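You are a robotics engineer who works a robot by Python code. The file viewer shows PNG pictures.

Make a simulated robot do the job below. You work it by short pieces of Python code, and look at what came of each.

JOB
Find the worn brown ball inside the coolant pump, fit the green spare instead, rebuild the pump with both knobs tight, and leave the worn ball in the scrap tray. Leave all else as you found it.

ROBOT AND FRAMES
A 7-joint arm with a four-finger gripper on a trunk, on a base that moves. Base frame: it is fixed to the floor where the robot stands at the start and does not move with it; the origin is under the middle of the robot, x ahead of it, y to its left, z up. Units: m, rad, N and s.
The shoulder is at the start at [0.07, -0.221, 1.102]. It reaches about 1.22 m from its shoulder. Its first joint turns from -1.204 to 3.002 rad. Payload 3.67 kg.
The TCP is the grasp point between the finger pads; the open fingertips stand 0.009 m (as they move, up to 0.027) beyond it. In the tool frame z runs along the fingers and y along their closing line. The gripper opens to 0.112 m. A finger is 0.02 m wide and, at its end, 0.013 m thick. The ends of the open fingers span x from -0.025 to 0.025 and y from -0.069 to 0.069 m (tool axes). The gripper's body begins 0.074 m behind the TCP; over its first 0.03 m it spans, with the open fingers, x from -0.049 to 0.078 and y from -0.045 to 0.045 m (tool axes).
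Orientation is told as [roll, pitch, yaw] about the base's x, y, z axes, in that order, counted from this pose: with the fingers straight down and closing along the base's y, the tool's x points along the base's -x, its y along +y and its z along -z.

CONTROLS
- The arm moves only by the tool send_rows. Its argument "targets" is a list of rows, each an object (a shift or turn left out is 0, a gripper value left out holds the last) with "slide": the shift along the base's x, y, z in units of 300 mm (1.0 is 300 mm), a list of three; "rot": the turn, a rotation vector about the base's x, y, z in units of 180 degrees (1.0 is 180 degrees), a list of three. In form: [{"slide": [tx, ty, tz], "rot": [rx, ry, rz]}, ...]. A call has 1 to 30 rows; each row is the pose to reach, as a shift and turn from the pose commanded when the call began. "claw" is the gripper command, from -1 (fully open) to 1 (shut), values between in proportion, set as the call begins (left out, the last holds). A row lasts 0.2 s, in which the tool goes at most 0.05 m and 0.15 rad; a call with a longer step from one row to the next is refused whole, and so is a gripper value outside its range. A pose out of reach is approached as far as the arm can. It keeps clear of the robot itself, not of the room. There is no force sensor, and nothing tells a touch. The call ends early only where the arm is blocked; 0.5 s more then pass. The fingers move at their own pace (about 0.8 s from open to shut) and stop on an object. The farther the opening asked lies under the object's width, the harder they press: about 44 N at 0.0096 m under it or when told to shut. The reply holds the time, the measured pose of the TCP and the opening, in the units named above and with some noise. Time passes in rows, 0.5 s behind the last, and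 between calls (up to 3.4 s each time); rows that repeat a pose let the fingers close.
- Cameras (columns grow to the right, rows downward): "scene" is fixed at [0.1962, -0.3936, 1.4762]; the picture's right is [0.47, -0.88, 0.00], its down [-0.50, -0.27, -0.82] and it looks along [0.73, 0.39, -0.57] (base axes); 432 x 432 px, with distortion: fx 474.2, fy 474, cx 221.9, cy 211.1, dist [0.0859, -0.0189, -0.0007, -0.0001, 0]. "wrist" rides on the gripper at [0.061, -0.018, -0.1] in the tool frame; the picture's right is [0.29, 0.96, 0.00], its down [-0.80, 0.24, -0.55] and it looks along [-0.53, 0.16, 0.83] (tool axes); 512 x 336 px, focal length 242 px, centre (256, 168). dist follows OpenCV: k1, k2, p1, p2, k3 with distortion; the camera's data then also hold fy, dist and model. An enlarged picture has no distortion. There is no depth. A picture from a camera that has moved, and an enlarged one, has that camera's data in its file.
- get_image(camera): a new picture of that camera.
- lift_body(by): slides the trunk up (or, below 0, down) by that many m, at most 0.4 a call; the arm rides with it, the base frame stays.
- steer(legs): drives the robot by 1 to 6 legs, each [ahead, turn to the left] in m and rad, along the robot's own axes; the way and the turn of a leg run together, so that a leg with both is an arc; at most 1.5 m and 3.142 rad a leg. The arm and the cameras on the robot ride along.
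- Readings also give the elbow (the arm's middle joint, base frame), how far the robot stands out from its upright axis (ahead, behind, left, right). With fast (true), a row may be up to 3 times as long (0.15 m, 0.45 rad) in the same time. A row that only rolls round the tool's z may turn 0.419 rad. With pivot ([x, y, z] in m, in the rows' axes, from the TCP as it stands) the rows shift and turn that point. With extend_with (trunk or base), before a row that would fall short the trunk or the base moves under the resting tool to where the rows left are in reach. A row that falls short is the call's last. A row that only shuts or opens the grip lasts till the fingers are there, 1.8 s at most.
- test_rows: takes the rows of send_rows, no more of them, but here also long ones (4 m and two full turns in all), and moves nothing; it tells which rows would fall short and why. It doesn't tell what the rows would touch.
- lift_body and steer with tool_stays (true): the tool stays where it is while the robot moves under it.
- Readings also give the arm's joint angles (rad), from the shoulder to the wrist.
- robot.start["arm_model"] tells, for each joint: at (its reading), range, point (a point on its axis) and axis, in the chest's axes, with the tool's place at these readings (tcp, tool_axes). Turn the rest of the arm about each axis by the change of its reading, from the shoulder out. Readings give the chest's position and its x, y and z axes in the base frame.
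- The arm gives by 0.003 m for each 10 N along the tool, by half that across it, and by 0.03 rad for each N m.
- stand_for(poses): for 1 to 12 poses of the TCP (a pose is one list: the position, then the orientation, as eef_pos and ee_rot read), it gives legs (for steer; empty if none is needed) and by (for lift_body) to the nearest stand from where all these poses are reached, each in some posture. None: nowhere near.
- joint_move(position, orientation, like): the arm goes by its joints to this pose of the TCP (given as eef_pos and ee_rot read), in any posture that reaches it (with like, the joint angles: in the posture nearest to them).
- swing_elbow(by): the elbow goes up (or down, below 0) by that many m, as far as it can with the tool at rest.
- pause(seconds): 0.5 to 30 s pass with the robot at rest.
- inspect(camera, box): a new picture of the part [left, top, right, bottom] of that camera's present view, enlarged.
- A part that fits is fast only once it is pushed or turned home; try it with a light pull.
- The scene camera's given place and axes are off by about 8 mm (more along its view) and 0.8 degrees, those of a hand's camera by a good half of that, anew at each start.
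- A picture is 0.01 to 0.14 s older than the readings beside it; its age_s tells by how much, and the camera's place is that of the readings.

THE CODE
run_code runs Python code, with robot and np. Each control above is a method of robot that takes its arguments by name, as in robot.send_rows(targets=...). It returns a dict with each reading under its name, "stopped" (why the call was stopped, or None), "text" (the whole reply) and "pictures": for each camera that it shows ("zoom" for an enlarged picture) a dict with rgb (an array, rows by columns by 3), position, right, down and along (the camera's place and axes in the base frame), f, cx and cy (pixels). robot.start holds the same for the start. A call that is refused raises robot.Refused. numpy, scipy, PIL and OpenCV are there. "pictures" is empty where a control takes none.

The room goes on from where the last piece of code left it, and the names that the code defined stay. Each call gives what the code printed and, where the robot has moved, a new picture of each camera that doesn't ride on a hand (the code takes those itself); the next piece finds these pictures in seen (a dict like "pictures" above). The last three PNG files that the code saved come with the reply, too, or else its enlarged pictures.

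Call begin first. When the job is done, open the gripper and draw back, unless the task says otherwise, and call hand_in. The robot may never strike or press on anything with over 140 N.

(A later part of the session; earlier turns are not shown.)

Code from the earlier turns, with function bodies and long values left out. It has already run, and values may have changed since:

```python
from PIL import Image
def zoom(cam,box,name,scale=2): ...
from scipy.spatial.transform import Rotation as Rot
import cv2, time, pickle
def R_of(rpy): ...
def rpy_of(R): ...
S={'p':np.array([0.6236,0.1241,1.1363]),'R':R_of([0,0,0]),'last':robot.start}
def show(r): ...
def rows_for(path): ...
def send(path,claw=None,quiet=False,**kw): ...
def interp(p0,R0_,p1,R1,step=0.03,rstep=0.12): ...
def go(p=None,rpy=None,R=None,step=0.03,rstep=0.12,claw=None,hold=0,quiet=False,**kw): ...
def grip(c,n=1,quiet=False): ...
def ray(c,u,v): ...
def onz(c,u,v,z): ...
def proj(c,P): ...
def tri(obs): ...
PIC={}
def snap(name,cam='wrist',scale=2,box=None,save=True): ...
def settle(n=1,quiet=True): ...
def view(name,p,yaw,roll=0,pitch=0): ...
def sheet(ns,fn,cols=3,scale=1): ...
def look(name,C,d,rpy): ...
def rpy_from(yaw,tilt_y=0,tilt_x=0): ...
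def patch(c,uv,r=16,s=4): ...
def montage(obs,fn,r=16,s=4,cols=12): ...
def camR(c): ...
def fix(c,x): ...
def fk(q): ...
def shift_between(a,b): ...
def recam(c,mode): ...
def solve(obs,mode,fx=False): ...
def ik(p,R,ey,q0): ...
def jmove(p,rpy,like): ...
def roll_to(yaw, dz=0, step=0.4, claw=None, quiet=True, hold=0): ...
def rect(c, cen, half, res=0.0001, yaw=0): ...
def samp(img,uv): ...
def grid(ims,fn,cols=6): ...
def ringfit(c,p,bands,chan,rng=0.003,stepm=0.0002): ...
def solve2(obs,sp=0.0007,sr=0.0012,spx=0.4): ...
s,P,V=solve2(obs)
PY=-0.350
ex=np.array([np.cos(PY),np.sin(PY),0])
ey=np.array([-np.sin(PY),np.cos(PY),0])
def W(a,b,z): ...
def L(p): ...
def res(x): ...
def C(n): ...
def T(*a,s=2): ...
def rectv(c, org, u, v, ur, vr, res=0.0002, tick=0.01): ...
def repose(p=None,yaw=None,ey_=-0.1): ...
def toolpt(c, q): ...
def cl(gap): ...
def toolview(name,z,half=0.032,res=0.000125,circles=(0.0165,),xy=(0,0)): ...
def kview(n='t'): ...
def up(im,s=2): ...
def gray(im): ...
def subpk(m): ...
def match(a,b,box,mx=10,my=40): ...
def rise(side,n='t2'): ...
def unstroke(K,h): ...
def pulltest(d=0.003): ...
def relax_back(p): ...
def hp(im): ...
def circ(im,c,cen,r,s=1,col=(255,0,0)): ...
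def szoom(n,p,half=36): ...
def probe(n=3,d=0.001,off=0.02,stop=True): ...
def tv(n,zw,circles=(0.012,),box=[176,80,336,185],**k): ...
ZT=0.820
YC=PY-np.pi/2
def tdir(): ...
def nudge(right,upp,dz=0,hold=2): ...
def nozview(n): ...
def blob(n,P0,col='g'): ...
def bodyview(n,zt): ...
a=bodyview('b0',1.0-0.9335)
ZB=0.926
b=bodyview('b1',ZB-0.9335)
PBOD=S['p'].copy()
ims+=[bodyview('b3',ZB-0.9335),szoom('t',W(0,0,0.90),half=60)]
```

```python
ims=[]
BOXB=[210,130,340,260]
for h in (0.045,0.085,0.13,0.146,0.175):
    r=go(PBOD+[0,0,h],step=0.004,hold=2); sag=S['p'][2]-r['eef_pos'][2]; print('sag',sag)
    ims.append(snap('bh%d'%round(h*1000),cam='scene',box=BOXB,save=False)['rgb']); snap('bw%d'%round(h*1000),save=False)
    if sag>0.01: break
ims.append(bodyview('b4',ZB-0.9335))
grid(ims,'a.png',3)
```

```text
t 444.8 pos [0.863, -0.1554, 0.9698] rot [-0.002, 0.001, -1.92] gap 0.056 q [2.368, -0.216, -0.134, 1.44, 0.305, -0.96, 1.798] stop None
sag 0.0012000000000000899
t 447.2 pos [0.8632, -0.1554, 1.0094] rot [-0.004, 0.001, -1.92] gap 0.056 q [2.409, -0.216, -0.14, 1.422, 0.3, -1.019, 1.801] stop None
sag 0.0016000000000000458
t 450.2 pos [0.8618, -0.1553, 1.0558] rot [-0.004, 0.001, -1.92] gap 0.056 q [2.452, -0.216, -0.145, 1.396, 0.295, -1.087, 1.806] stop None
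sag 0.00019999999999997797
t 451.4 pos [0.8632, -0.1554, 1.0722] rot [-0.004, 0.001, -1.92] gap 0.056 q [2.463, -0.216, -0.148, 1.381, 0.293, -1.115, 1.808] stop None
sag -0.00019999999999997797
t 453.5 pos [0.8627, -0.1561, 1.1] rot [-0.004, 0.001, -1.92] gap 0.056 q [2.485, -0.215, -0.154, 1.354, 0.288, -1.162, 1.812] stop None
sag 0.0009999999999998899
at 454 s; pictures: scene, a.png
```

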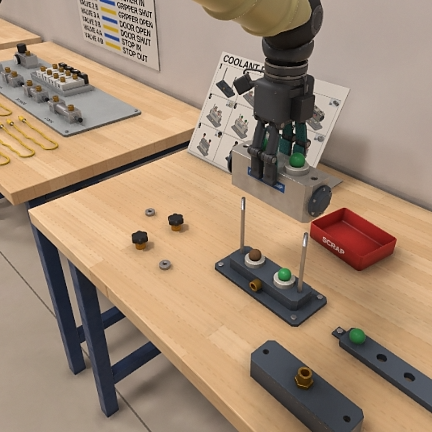

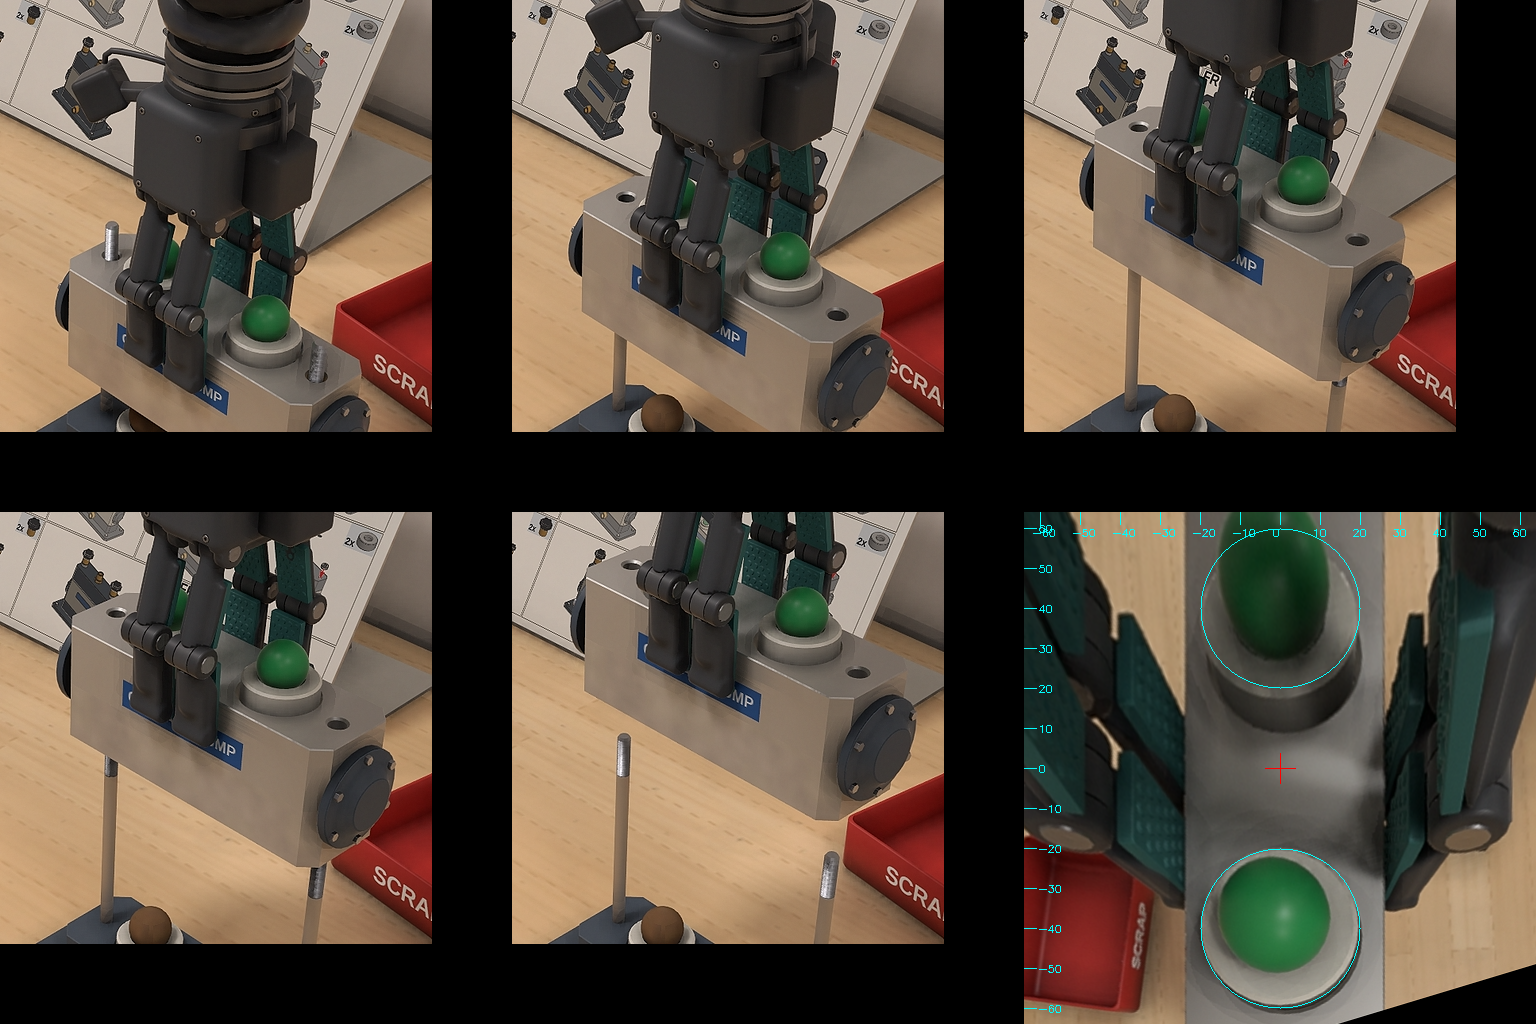

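```python
def smooth(p,vmax=0.015,hold=1,quiet=False):
    p=np.array(p,float); d=np.linalg.norm(p-S['p']); n=max(3,int(np.ceil(d*np.pi/2/vmax)))
    p0=S['p'].copy(); path=[(p0+(p-p0)*(1-np.cos(np.pi*i/n))/2,S['R']) for i in range(1,n+1)]+[(p,S['R'])]*hold
    return send(path,quiet=quiet)
PKB=W(-0.15,0.025,0)
smooth(PKB+[0,0,S['p'][2]]); zb=ZT+(ZB-0.854); print(zb)
smooth(PKB+[0,0,zb+0.02]); a=snap('t',cam='scene',save=False)['rgb']
go(PKB+[0,0,zb+0.004],step=0.003,hold=2)
ok=probe(9,off=0.09); print(ok)
grid([a,PIC['pr1']['rgb'],bodyview('b5',ZB-0.9335)],'a.png',3)
```

```text
t 457.3 pos [0.731, -0.079, 1.1015] rot [-0.002, 0.001, -1.92] gap 0.056 q [2.726, -0.195, 0.096, 1.714, 0.166, -0.998, 2.0] stop None
0.892
t 461.5 pos [0.7299, -0.0799, 0.9114] rot [-0.004, 0.001, -1.92] gap 0.056 q [2.499, -0.22, 0.093, 1.812, 0.192, -0.675, 1.979] stop None
t 463.2 pos [0.7283, -0.0796, 0.8959] rot [-0.002, 0.001, -1.92] gap 0.056 q [2.477, -0.222, 0.091, 1.815, 0.195, -0.649, 1.974] stop None
cmd z 0.8950 read 0.8951 moved -1.81 mm (dx 0.2 s 0.99) [2.477, -0.222, 0.091, 1.817, 0.197, -0.648, 1.974]
cmd z 0.8940 read 0.8938 moved -2.24 mm (dx 2.6 s 0.99) [2.475, -0.222, 0.091, 1.815, 0.195, -0.648, 1.974]
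cmd z 0.8930 read 0.8936 moved -2.47 mm (dx 0.1 s 0.99) [2.473, -0.223, 0.091, 1.813, 0.197, -0.648, 1.976]
cmd z 0.8920 read 0.8943 moved -2.62 mm (dx 3.2 s 0.99) [2.47, -0.223, 0.089, 1.812, 0.197, -0.648, 1.974]
True
at 467 s; pictures: scene, a.png
```

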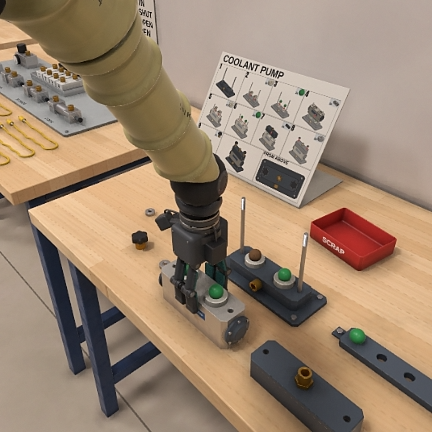

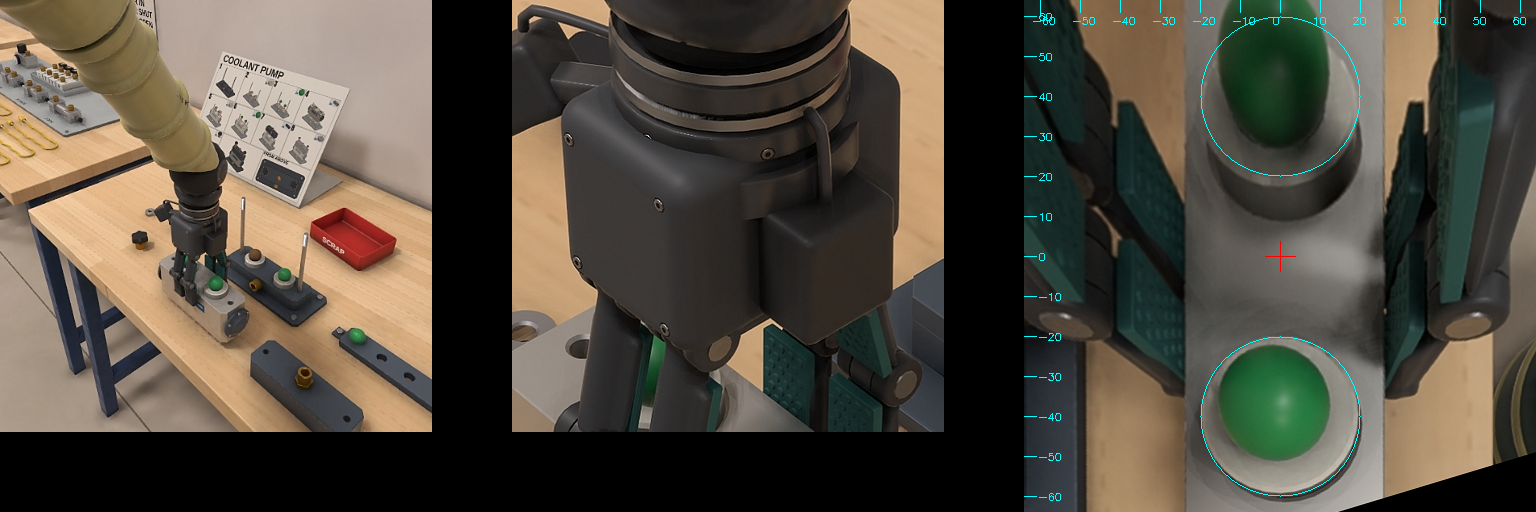

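```python
ZBP=0.8935
grip(cl(0.066),2); grip(cl(0.08),1)
a=bodyview('b6',ZB-0.9335)
go(PKB+[0,0,0.97],step=0.01,quiet=True); go(PKB+[0,0,1.05],quiet=True)
go(W(-0.08,0.02,1.05),quiet=True); roll_to(PY); repose(ey_=-0.1); settle(2)
snap('v0',box=[166,40,346,158],save=False); szoom('v1',W(0,0.02,0.875),half=36)
ims=[a]
for n,s_ in (('v1',2),('v0',1.5)):
    c=C(n); im=up(c['rgb'],s_)
    for b in (0.04,-0.04):
        for z,r in ((0.8635,0.020),): circ(im,c,W(0,b,z),r,s_)
    ims.append(im)
grid(ims[1:],'a.png',2); grid(ims[:1],'b.png')
p,e=tri([blob('v0',W(0,-0.04,0.872)),blob('v1',W(0,-0.04,0.872))]); print(L(p),e)
```

```text
t 467.3 pos [0.7288, -0.0796, 0.8904] rot [-0.002, 0.002, -1.92] gap 0.0656 q [2.47, -0.223, 0.091, 1.813, 0.197, -0.644, 1.972] stop None
t 468.0 pos [0.7291, -0.0798, 0.8904] rot [-0.002, 0.002, -1.92] gap 0.0796 q [2.47, -0.222, 0.089, 1.813, 0.197, -0.644, 1.972] stop None
t 476.4 pos [0.7952, -0.1079, 1.05] rot [0.002, 0.004, -0.347] gap 0.0796 q [2.569, -0.229, -0.023, 1.59, 0.25, -0.986, 0.312] stop None
elbow [0.3743, -0.1069, 1.5076]
[-0.0001 -0.0393  0.8713] [0.0004, 0.0004]
at 477 s; pictures: scene, a.png, b.png
```

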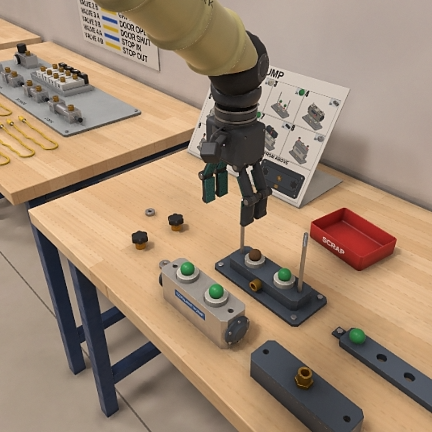

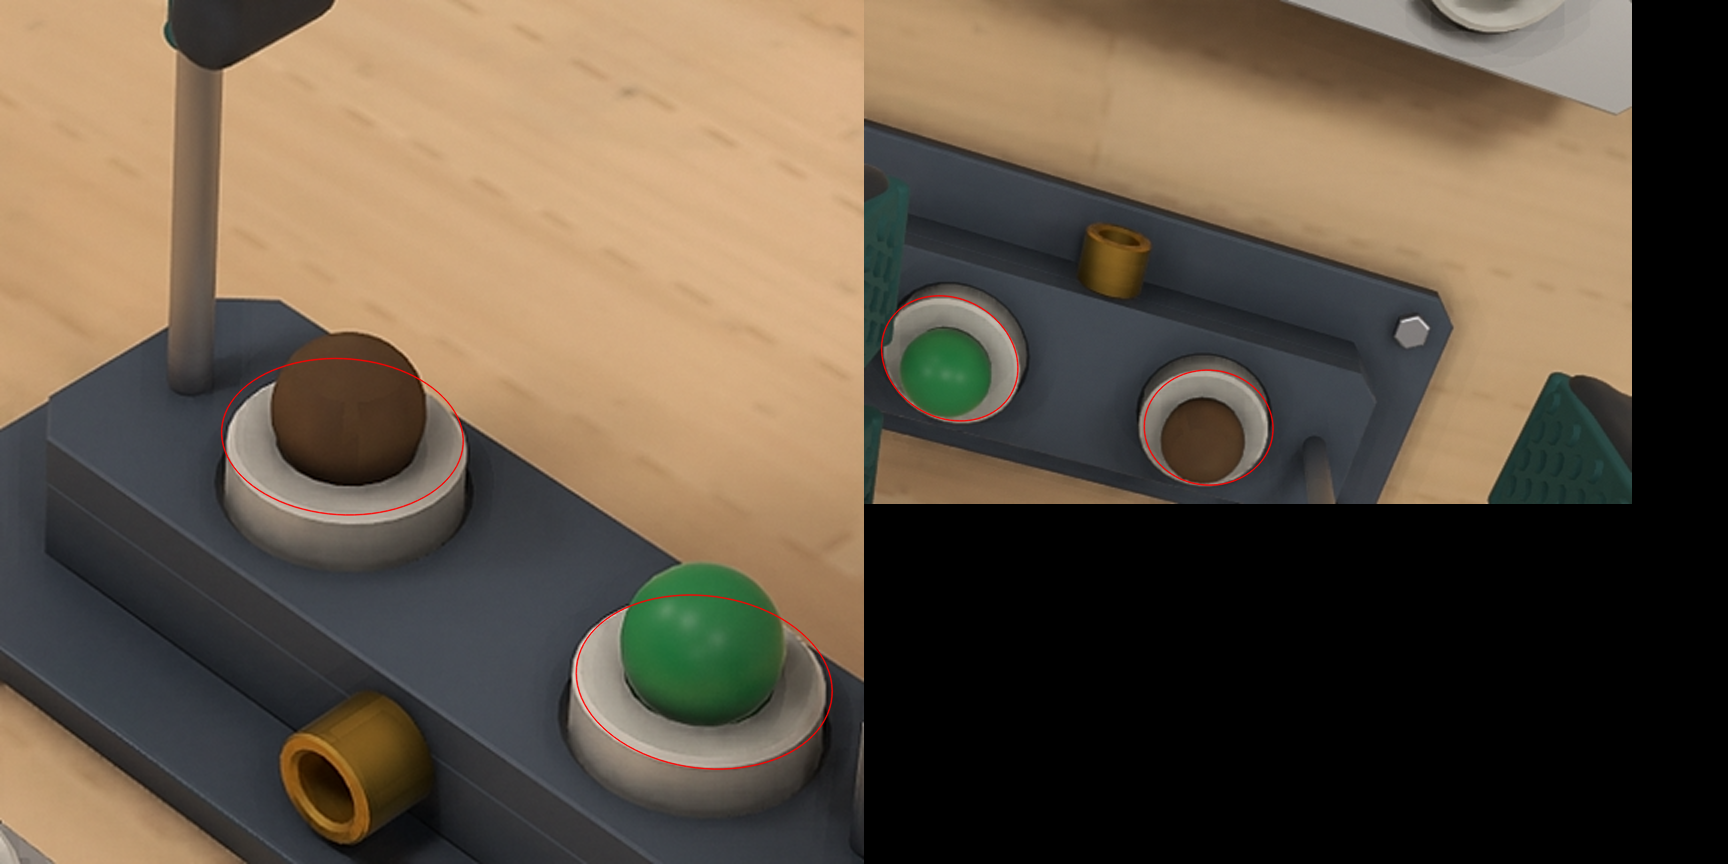

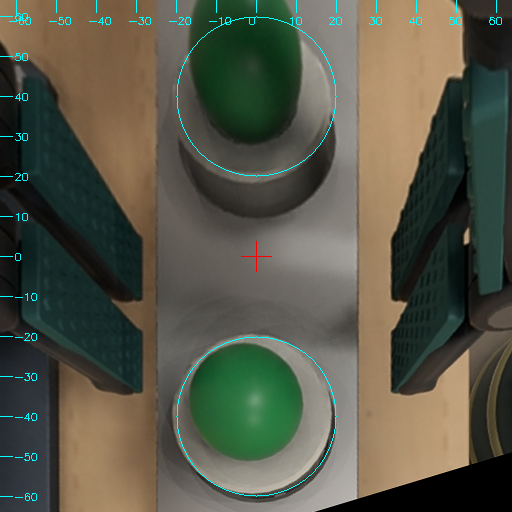

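```python
BALL=W(0,0.04,0.8715)
RB=Rot.from_rotvec(ex*np.radians(9)).as_matrix()@R_of([0,0,YC]); UP=-RB[:,2]; print(UP@ey)
PB=BALL+0.0223*UP
go(W(0,0.015,1.07),quiet=True,claw=cl(0.04)); roll_to(YC); repose(ey_=-0.1)
go(PB+0.15*UP,R=RB,hold=1)
ims=[]
for d in (0.08,0.035):
    go(PB+d*UP,step=0.01,hold=2)
    snap('t',box=[176,60,336,165],save=False); ims.append(toolview('t',0.0223+d,circles=(0.013,)))
    ims.append(szoom('t',W(0,0.05,0.95),half=55))
ims.append(snap('t',save=False)['rgb'])
grid(ims,'a.png',3)
```

```text
-0.15643446504023087
t 480.0 pos [0.8682, -0.1397, 1.0692] rot [-0.001, 0.0, -1.919] gap 0.0394 q [2.447, -0.25, -0.168, 1.361, 0.33, -1.124, 1.801] stop None
elbow [0.4217, -0.0997, 1.4676]
t 480.8 pos [0.8666, -0.1424, 1.0421] rot [0.002, 0.158, -1.92] gap 0.0394 q [2.452, -0.161, -0.106, 1.436, 0.405, -1.0, 1.726] stop None
t 483.4 pos [0.8709, -0.1321, 0.9725] rot [0.002, 0.158, -1.92] gap 0.0394 q [2.377, -0.169, -0.091, 1.456, 0.426, -0.902, 1.714] stop None
t 485.0 pos [0.8741, -0.1266, 0.9287] rot [0.002, 0.158, -1.92] gap 0.0394 q [2.323, -0.173, -0.084, 1.459, 0.436, -0.845, 1.705] stop None
at 485 s; pictures: scene, a.png
```

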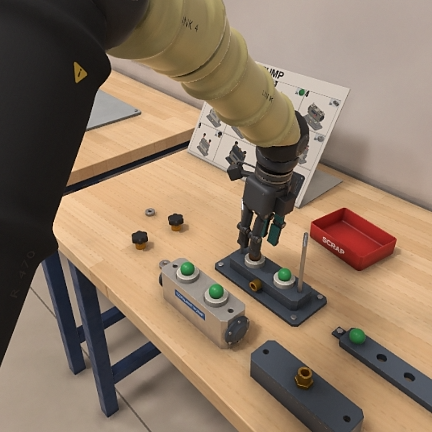

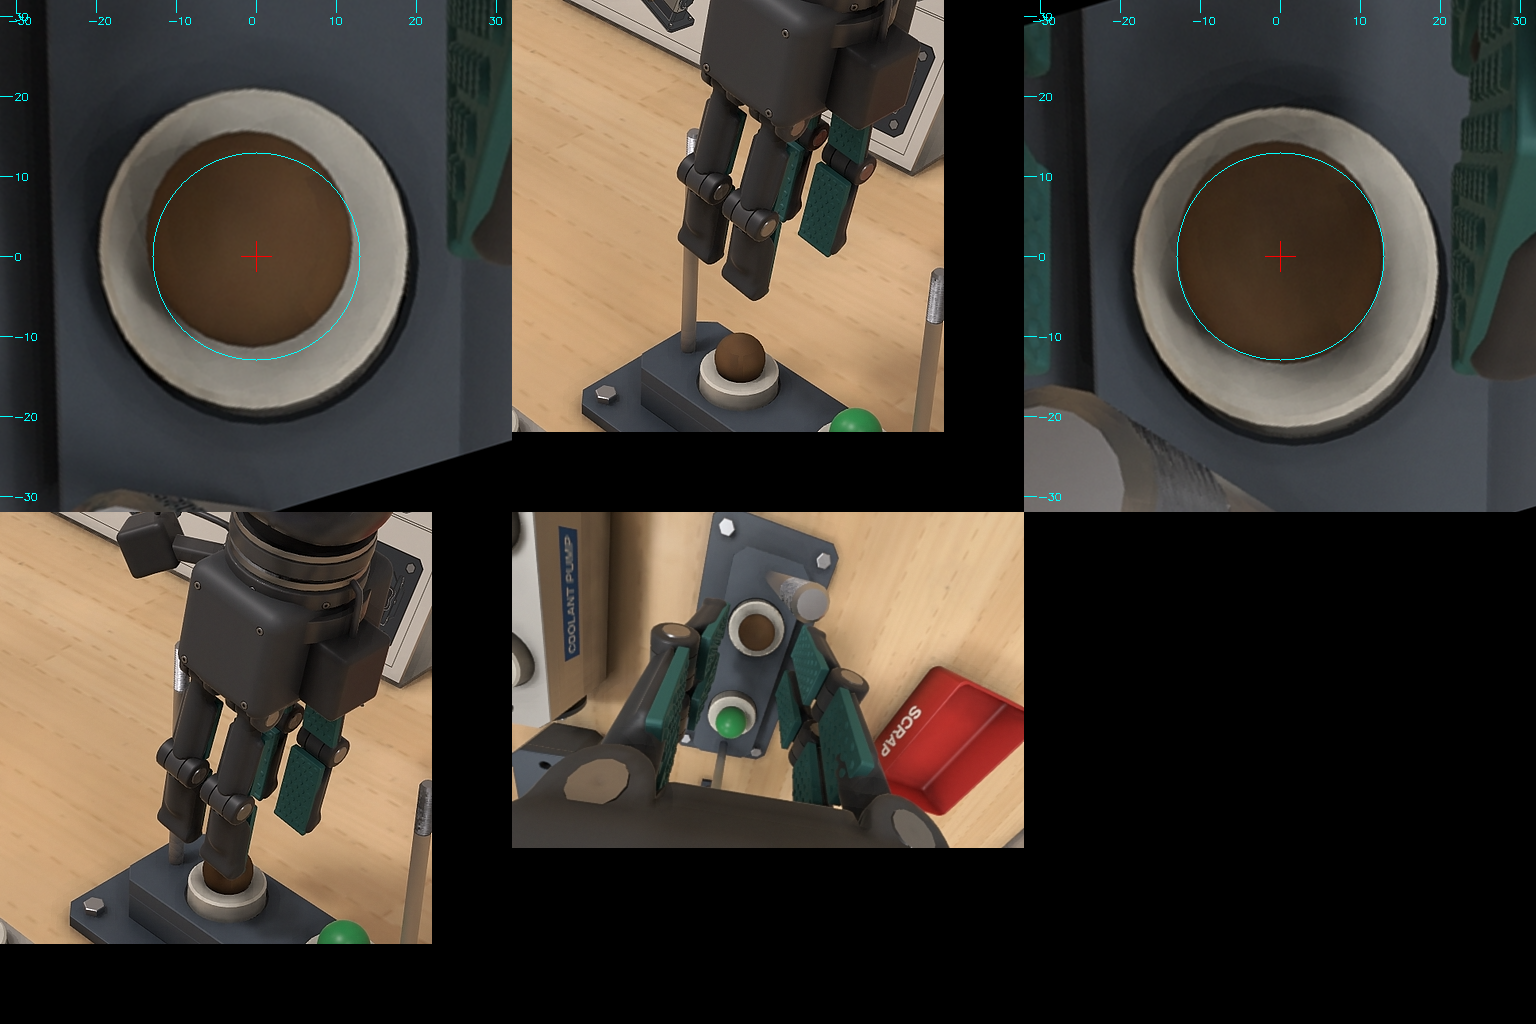

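```python
ims=[]
for d in (0.02,0.01,0.004,0.0):
    r=go(PB+d*UP,step=0.003,hold=2); print((np.array(r['eef_pos'])-S['p'])*1000)
    if d in (0.01,0.0):
        snap('t',box=[176,80,336,185],save=False); ims.append(toolview('t',0.0223+d,circles=(0.013,)))
        ims.append(szoom('t',W(0,0.06,0.94),half=55))
    if np.linalg.norm(np.array(r['eef_pos'])-S['p'])>0.004: break
ims.append(snap('t',save=False)['rgb']); ims.append(szoom('t',BALL))
grid(ims,'a.png',3)
```

```text
t 486.5 pos [0.8737, -0.1236, 0.9134] rot [0.002, 0.158, -1.92] gap 0.0394 q [2.306, -0.175, -0.079, 1.461, 0.44, -0.826, 1.703] stop None
[ 0.0531 -0.6589  0.1208]
t 487.8 pos [0.8736, -0.121, 0.9043] rot [0.002, 0.158, -1.92] gap 0.0394 q [2.293, -0.176, -0.079, 1.459, 0.443, -0.815, 1.702] stop None
[-0.5833  0.4716  0.8977]
t 488.7 pos [0.8756, -0.1215, 0.8967] rot [0.002, 0.158, -1.92] gap 0.0394 q [2.285, -0.176, -0.077, 1.457, 0.443, -0.806, 1.7] stop None
[ 1.0948 -0.9101 -0.7762]
t 489.6 pos [0.8747, -0.1196, 0.8925] rot [0.002, 0.158, -1.92] gap 0.0394 q [2.281, -0.176, -0.077, 1.457, 0.445, -0.803, 1.7] stop None
[-0.0197  0.4021 -1.0254]
at 490 s; pictures: scene, a.png
```

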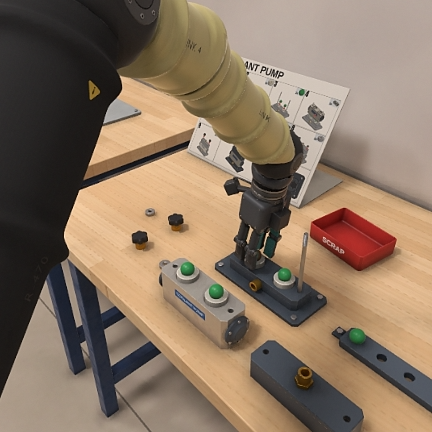

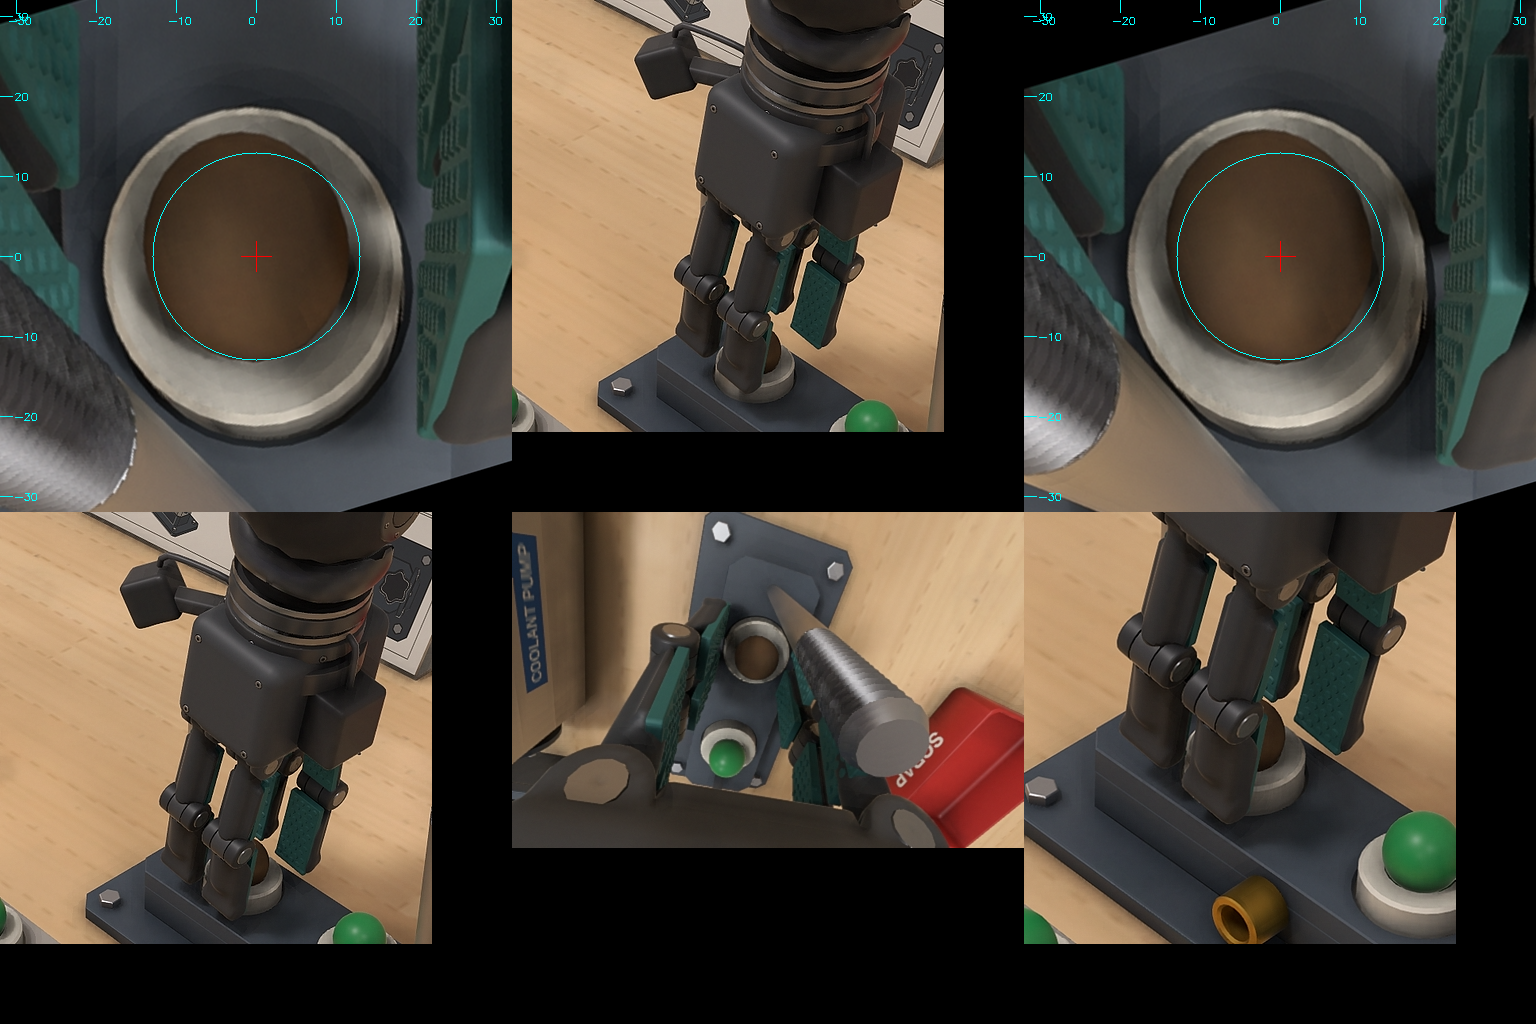

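```python
nudge(-0.9,0.3); PB1=S['p'].copy()
r=grip(cl(0.017),3); ims=[]
def ballview(n='t'): 
    snap(n,box=[176,80,336,185],save=False); return toolview(n,0.0223,circles=(0.013,))
ims.append(ballview())
if 0.019<r['finger_gap']<0.027:
    go(PB1+0.015*UP,step=0.003,hold=2); ims.append(ballview('bb')); ims.append(szoom('t',BALL))
grid(ims,'a.png',3)
```

```text
t 490.3 pos [0.875, -0.1198, 0.8935] rot [0.002, 0.158, -1.92] gap 0.0394 q [2.278, -0.176, -0.077, 1.454, 0.445, -0.805, 1.7] stop None
t 491.5 pos [0.8755, -0.1198, 0.8949] rot [0.0, 0.158, -1.92] gap 0.025 q [2.278, -0.176, -0.077, 1.452, 0.445, -0.806, 1.702] stop None
t 493.0 pos [0.8759, -0.122, 0.9086] rot [0.002, 0.158, -1.92] gap 0.025 q [2.297, -0.175, -0.08, 1.456, 0.442, -0.822, 1.702] stop None
at 493 s; pictures: scene, a.png
```

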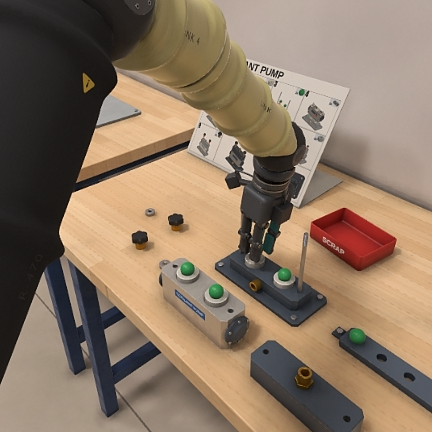

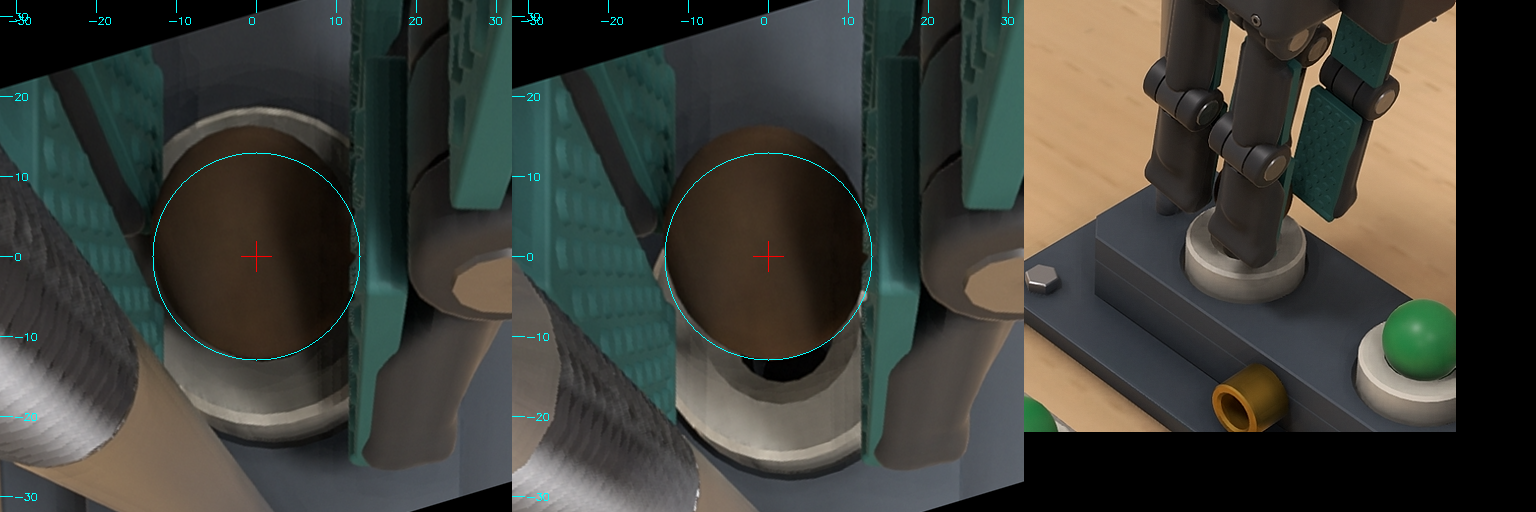

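```python
go(PB1+0.05*UP,step=0.005,quiet=True); go(PB1+0.18*UP,step=0.015,hold=1)
cs=[]
for a,b in (((345,208),(283,632)),((396,238),(72,513)),((360,259),(182,410)),((311,223),(388,548))):
    p,e=tri([(C('sc'),a[0]+.5,a[1]+.5),(C('w1z'),b[0]/2,b[1]/2)]); print(p,L(p),e); cs.append(p)
TR=np.mean(cs,0); print(TR,L(TR))
print(robot.test_rows(targets=rows_for([(np.array([TR[0],TR[1],0.86]),R_of([0,0,YC]))]))['text'])
grid([ballview(),szoom('t',BALL),szoom('t',TR,half=50)],'a.png',3)
```

```text
t 497.2 pos [0.8629, -0.1464, 1.07] rot [0.0, 0.158, -1.92] gap 0.025 q [2.48, -0.162, -0.119, 1.422, 0.405, -1.045, 1.728] stop None
[ 1.1602 -0.2223  0.8439] [0.3033 0.0384 0.8439] [0.001, 0.001]
[ 1.0791 -0.3504  0.857 ] [ 0.271  -0.1098  0.857 ] [0.0004, 0.0004]
[ 0.9994 -0.3002  0.8401] [ 0.1789 -0.09    0.8401] [0.0019, 0.0019]
[ 1.0702 -0.1716  0.8414] [0.2014 0.0551 0.8414] [0.0019, 0.0019]
[ 1.0772 -0.2611  0.8456] [ 0.2386 -0.0266  0.8456]
would fall short: row 1 (row 1: the arm is stretched; short by 0.008 m and 0.0 rad; no clear posture reaches the last pose from here; it does with the base 0.1 m ahead and 0.0 to the left; it does with the tool turned by [0.227, -0.471, 0.0] rad about the base axes; with extend_with the robot looks for a place from which the rows are in reach)
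at 497 s; pictures: scene, a.png
```

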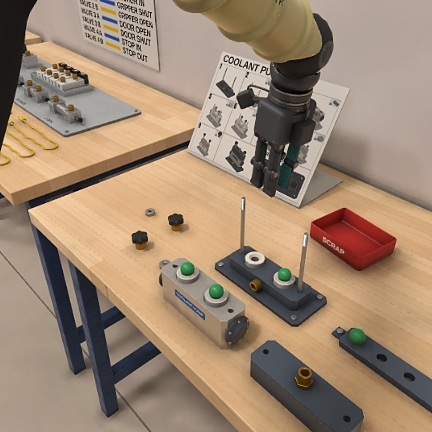

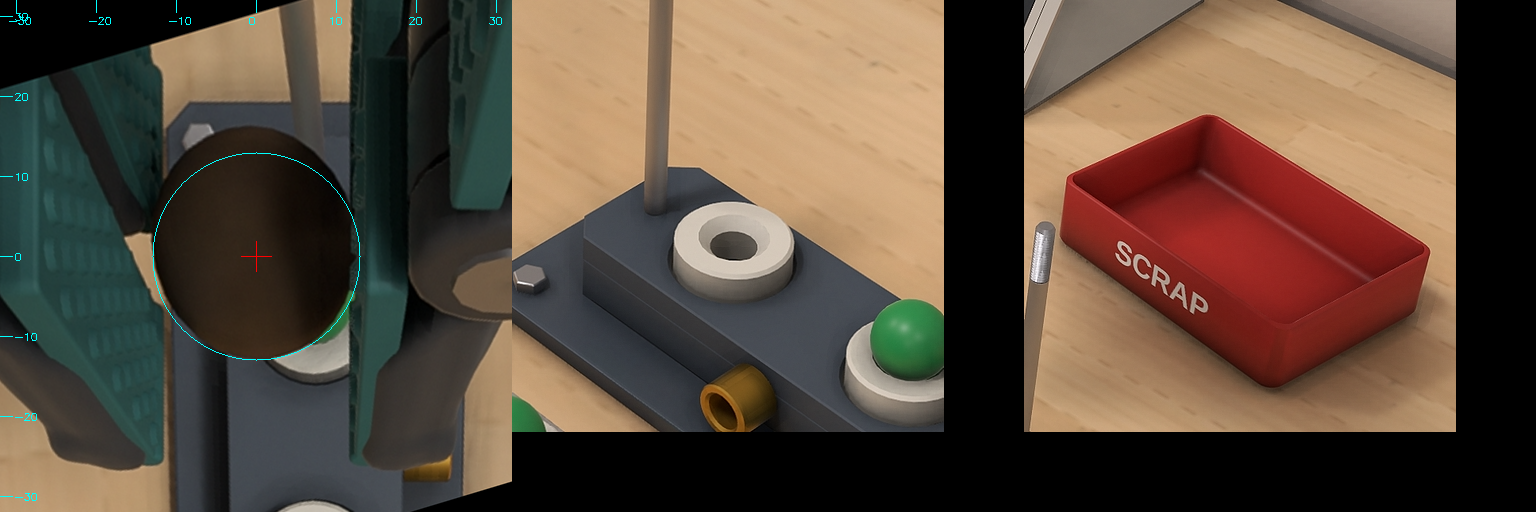

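```python
c=C('t'); b=onz(c,248,387,ZT); 
zs=np.arange(0.84,0.87,0.0005); zr=zs[np.argmin([abs(proj(c,np.array([b[0],b[1],z]))[1]-324) for z in zs])]; print(L(b),zr)
cs=[onz(c,u-1024,v,zr) for u,v in ((1209,114),(1430,247),(1280,324),(1066,179))]; print(L(np.array(cs))); TR=np.mean(cs,0); print(TR,L(TR))
RT=Rot.from_rotvec(-ey*np.radians(15)).as_matrix()@R_of([0,0,PY]); UT=-RT[:,2]; print(UT@ex)
PT=np.array([TR[0],TR[1],ZT+0.003+0.013])-0.005*ex+0.0223*UT
for h in (0.2,0.1,0): print(robot.test_rows(targets=rows_for([(PT+[0,0,h],RT)]))['text'])
```

```text
[ 0.1668 -0.0975  0.82  ] 0.8589999999999979
[[ 0.2837  0.0309  0.859 ]
 [ 0.2684 -0.1108  0.859 ]
 [ 0.1649 -0.0957  0.859 ]
 [ 0.1807  0.0443  0.859 ]]
[ 1.0618 -0.2621  0.859 ] [ 0.2244 -0.0328  0.859 ]
-0.2588190451025207
every row is in reach
every row is in reach
every row is in reach
at 497 s; pictures: scene
```

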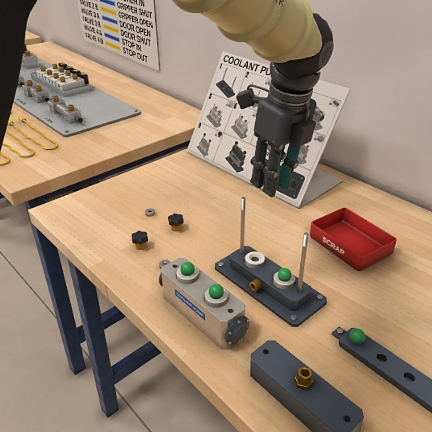

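```python
PT=np.array([TR[0],TR[1],ZT+0.003+0.013])+0.002*ex+0.0223*UT
go(W(0.05,-0.02,1.08),R=R_of([0,0,PY]),rstep=0.1,quiet=True); S['yaw']=PY
go(PT+[0,0,0.2],R=RT,step=0.02,rstep=0.05,hold=1)
go(PT+[0,0,0.06],step=0.02,hold=1); ims=[szoom('t',TR+[0,0,0.02],half=50),snap('t',save=False)['rgb']]
go(PT+[0,0,0.005],step=0.008,hold=2); ims+=[szoom('t',TR+[0,0,0.02],half=50),snap('t',save=False)['rgb']]
grid(ims,'a.png',2)
```

```text
t 503.3 pos [1.0562, -0.2603, 1.059] rot [0.005, -0.263, -0.348] gap 0.025 q [2.142, 0.049, 0.065, 0.81, -0.183, -1.087, 0.396] stop None
t 505.1 pos [1.058, -0.2618, 0.9177] rot [0.005, -0.263, -0.348] gap 0.025 q [2.03, 0.054, 0.065, 0.89, -0.206, -0.899, 0.426] stop None
t 507.3 pos [1.058, -0.262, 0.8627] rot [0.005, -0.263, -0.348] gap 0.025 q [1.97, 0.051, 0.059, 0.89, -0.204, -0.84, 0.431] stop None
at 507 s; pictures: scene, a.png
```

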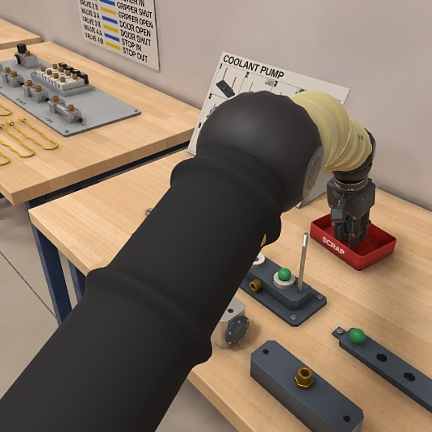

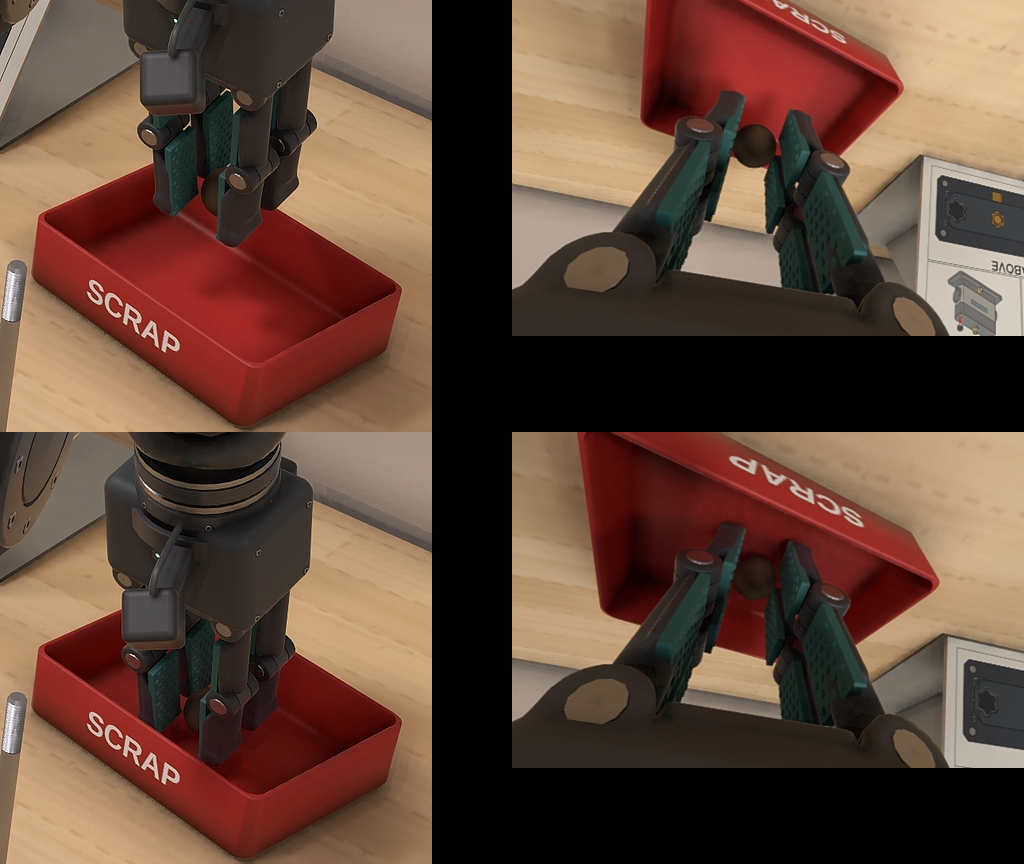

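```python
go(PT+[0,0,0.002],step=0.002,hold=1); probe(3,off=0.05)
grip(cl(0.030),2,True); grip(cl(0.040),2,True)
go(S['p']+0.07*UT,step=0.008,quiet=True); ims=[szoom('t',TR,half=50)]
go(PT+[0,0,0.2],step=0.02,quiet=True)
SP=P['ball'].copy(); print(L(SP))
go([SP[0]+0.02,SP[1],1.07],R=R_of([0,0,PY]),quiet=True); roll_to(YC); 
go([SP[0],SP[1],1.0],quiet=True)
try: repose(ey_=-0.12)
except Exception as e: print(e)
PS=SP+[0,0,0.0223]
go(PS+[0,0,0.04],step=0.02,hold=2)
snap('t',box=[176,60,336,165],save=False); ims.append(toolview('t',0.0223+0.04,circles=(0.013,))); ims.append(snap('t',save=False)['rgb'])
grid(ims,'a.png',3)
```

```text
t 508.0 pos [1.0587, -0.2609, 0.8604] rot [0.005, -0.263, -0.348] gap 0.025 q [1.967, 0.051, 0.058, 0.888, -0.202, -0.838, 0.431] stop None
cmd z 0.8585 read 0.8603 moved -0.70 mm (dx -1.8 s 0.97) [1.969, 0.049, 0.058, 0.89, -0.204, -0.836, 0.433]
cmd z 0.8575 read 0.8602 moved -0.81 mm (dx -1.6 s 0.97) [1.967, 0.049, 0.058, 0.89, -0.202, -0.836, 0.433]
cmd z 0.8565 read 0.8602 moved -0.94 mm (dx -1.6 s 0.97) [1.967, 0.049, 0.058, 0.89, -0.202, -0.834, 0.433]
[-0.0003 -0.2035  0.8453]
t 521.9 pos [0.7931, -0.3454, 1.0009] rot [0.0, -0.003, -1.92] gap 0.0398 q [2.405, -0.223, -0.497, 1.621, 0.586, -0.99, 1.318] stop None
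elbow [0.4372, -0.1235, 1.4595]
t 523.6 pos [0.7913, -0.3466, 0.9083] rot [0.0, -0.003, -1.92] gap 0.0398 q [2.309, -0.194, -0.454, 1.651, 0.621, -0.852, 1.293] stop None
at 524 s; pictures: scene, a.png
```

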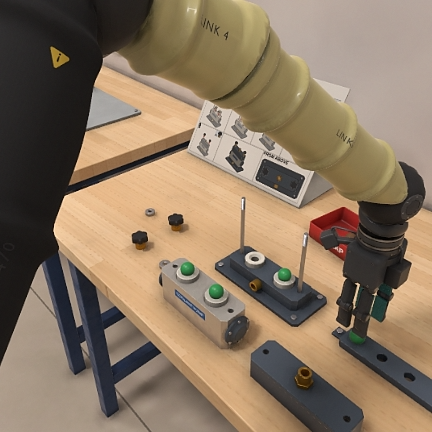

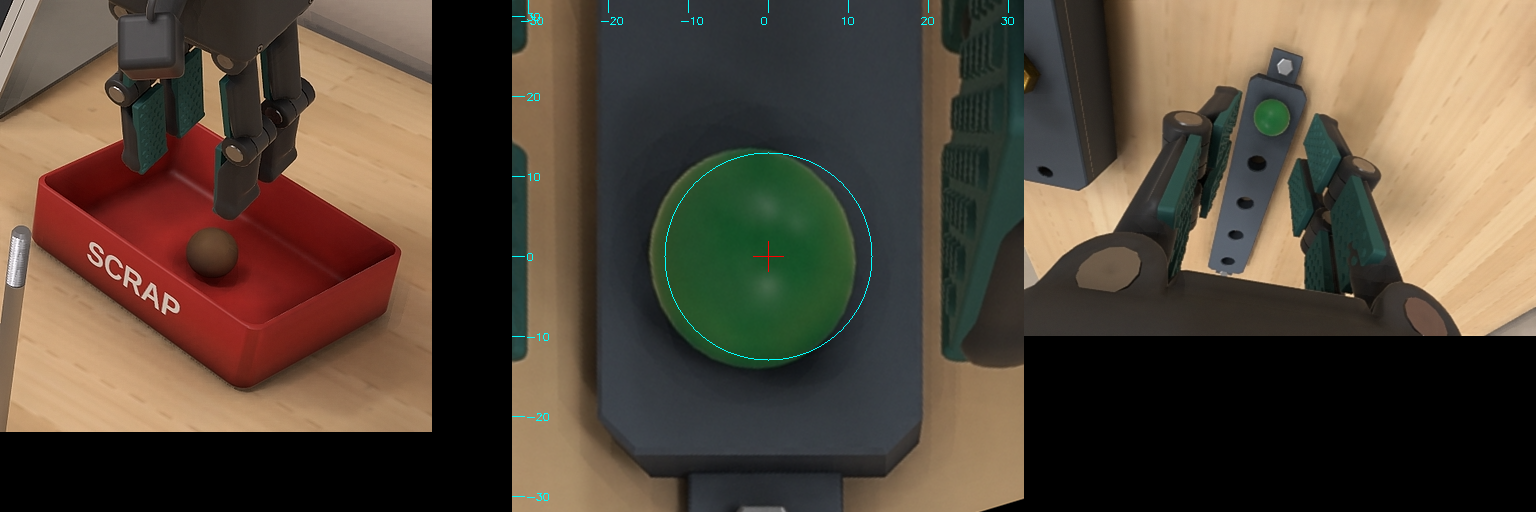

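```python
u,v=tdir(); go(PS-0.001*u+[0,0,0.01],step=0.008,hold=1); go(PS-0.001*u,step=0.003,hold=2)
grid([ballview(),szoom('t',SP)],'a.png',3)
```

```text
t 525.0 pos [0.7934, -0.3456, 0.8796] rot [0.0, -0.003, -1.92] gap 0.0398 q [2.272, -0.182, -0.44, 1.648, 0.632, -0.812, 1.286] stop None
t 526.3 pos [0.7934, -0.3456, 0.8678] rot [0.0, -0.003, -1.92] gap 0.0398 q [2.258, -0.178, -0.436, 1.646, 0.635, -0.798, 1.285] stop None
at 526 s; pictures: scene, a.png
```

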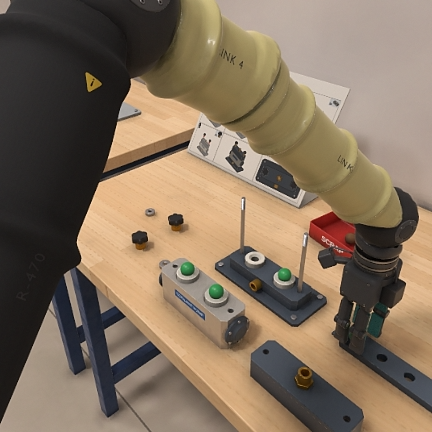

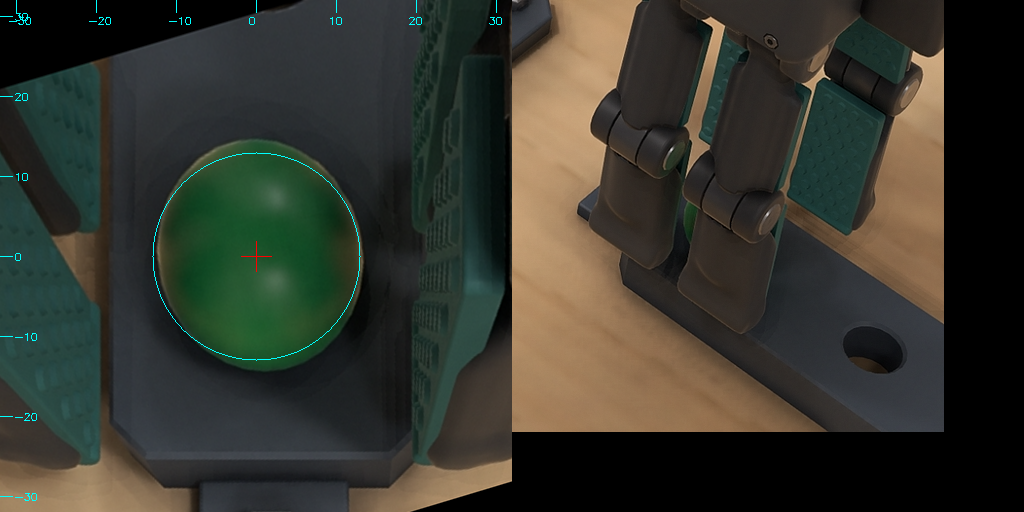

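```python
r=grip(cl(0.017),3); ims=[ballview()]
assert 0.02<r['finger_gap']<0.028
go(S['p']+[0,0,0.02],step=0.004,quiet=True); go([*S['p'][:2],1.07],step=0.025,quiet=True)
go(W(0,0.015,1.07),step=0.025,quiet=True); repose(ey_=-0.1)
go(PB1+0.15*UP,R=RB,hold=1); ims.append(ballview())
go(PB1+0.035*UP,step=0.012,hold=2)
snap('t',box=[176,60,336,165],save=False); ims.append(toolview('t',0.0223+0.035+0.0085,circles=(0.02,)))
go(PB1+0.012*UP,step=0.004,hold=2)
snap('t',box=[176,70,336,175],save=False); ims.append(toolview('t',0.0223+0.012+0.0085,circles=(0.02,))); ims.append(szoom('t',BALL))
grid(ims,'a.png',3)
```

```text
t 527.3 pos [0.7933, -0.3457, 0.8681] rot [-0.002, -0.003, -1.92] gap 0.0242 q [2.258, -0.178, -0.436, 1.644, 0.635, -0.799, 1.285] stop None
t 533.8 pos [0.8668, -0.1405, 1.0705] rot [-0.001, 0.005, -1.924] gap 0.0242 q [2.449, -0.248, -0.166, 1.361, 0.335, -1.126, 1.801] stop None
elbow [0.4219, -0.1017, 1.4698]
t 534.7 pos [0.8671, -0.1421, 1.0401] rot [0.004, 0.155, -1.92] gap 0.0242 q [2.452, -0.129, -0.065, 1.433, 0.34, -0.988, 1.773] stop None
t 537.2 pos [0.8718, -0.1255, 0.9294] rot [0.004, 0.154, -1.92] gap 0.0242 q [2.328, -0.145, -0.045, 1.461, 0.37, -0.831, 1.752] stop None
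t 539.1 pos [0.8764, -0.1226, 0.906] rot [0.004, 0.154, -1.92] gap 0.0242 q [2.297, -0.147, -0.042, 1.456, 0.375, -0.805, 1.751] stop None
at 539 s; pictures: scene, a.png
```

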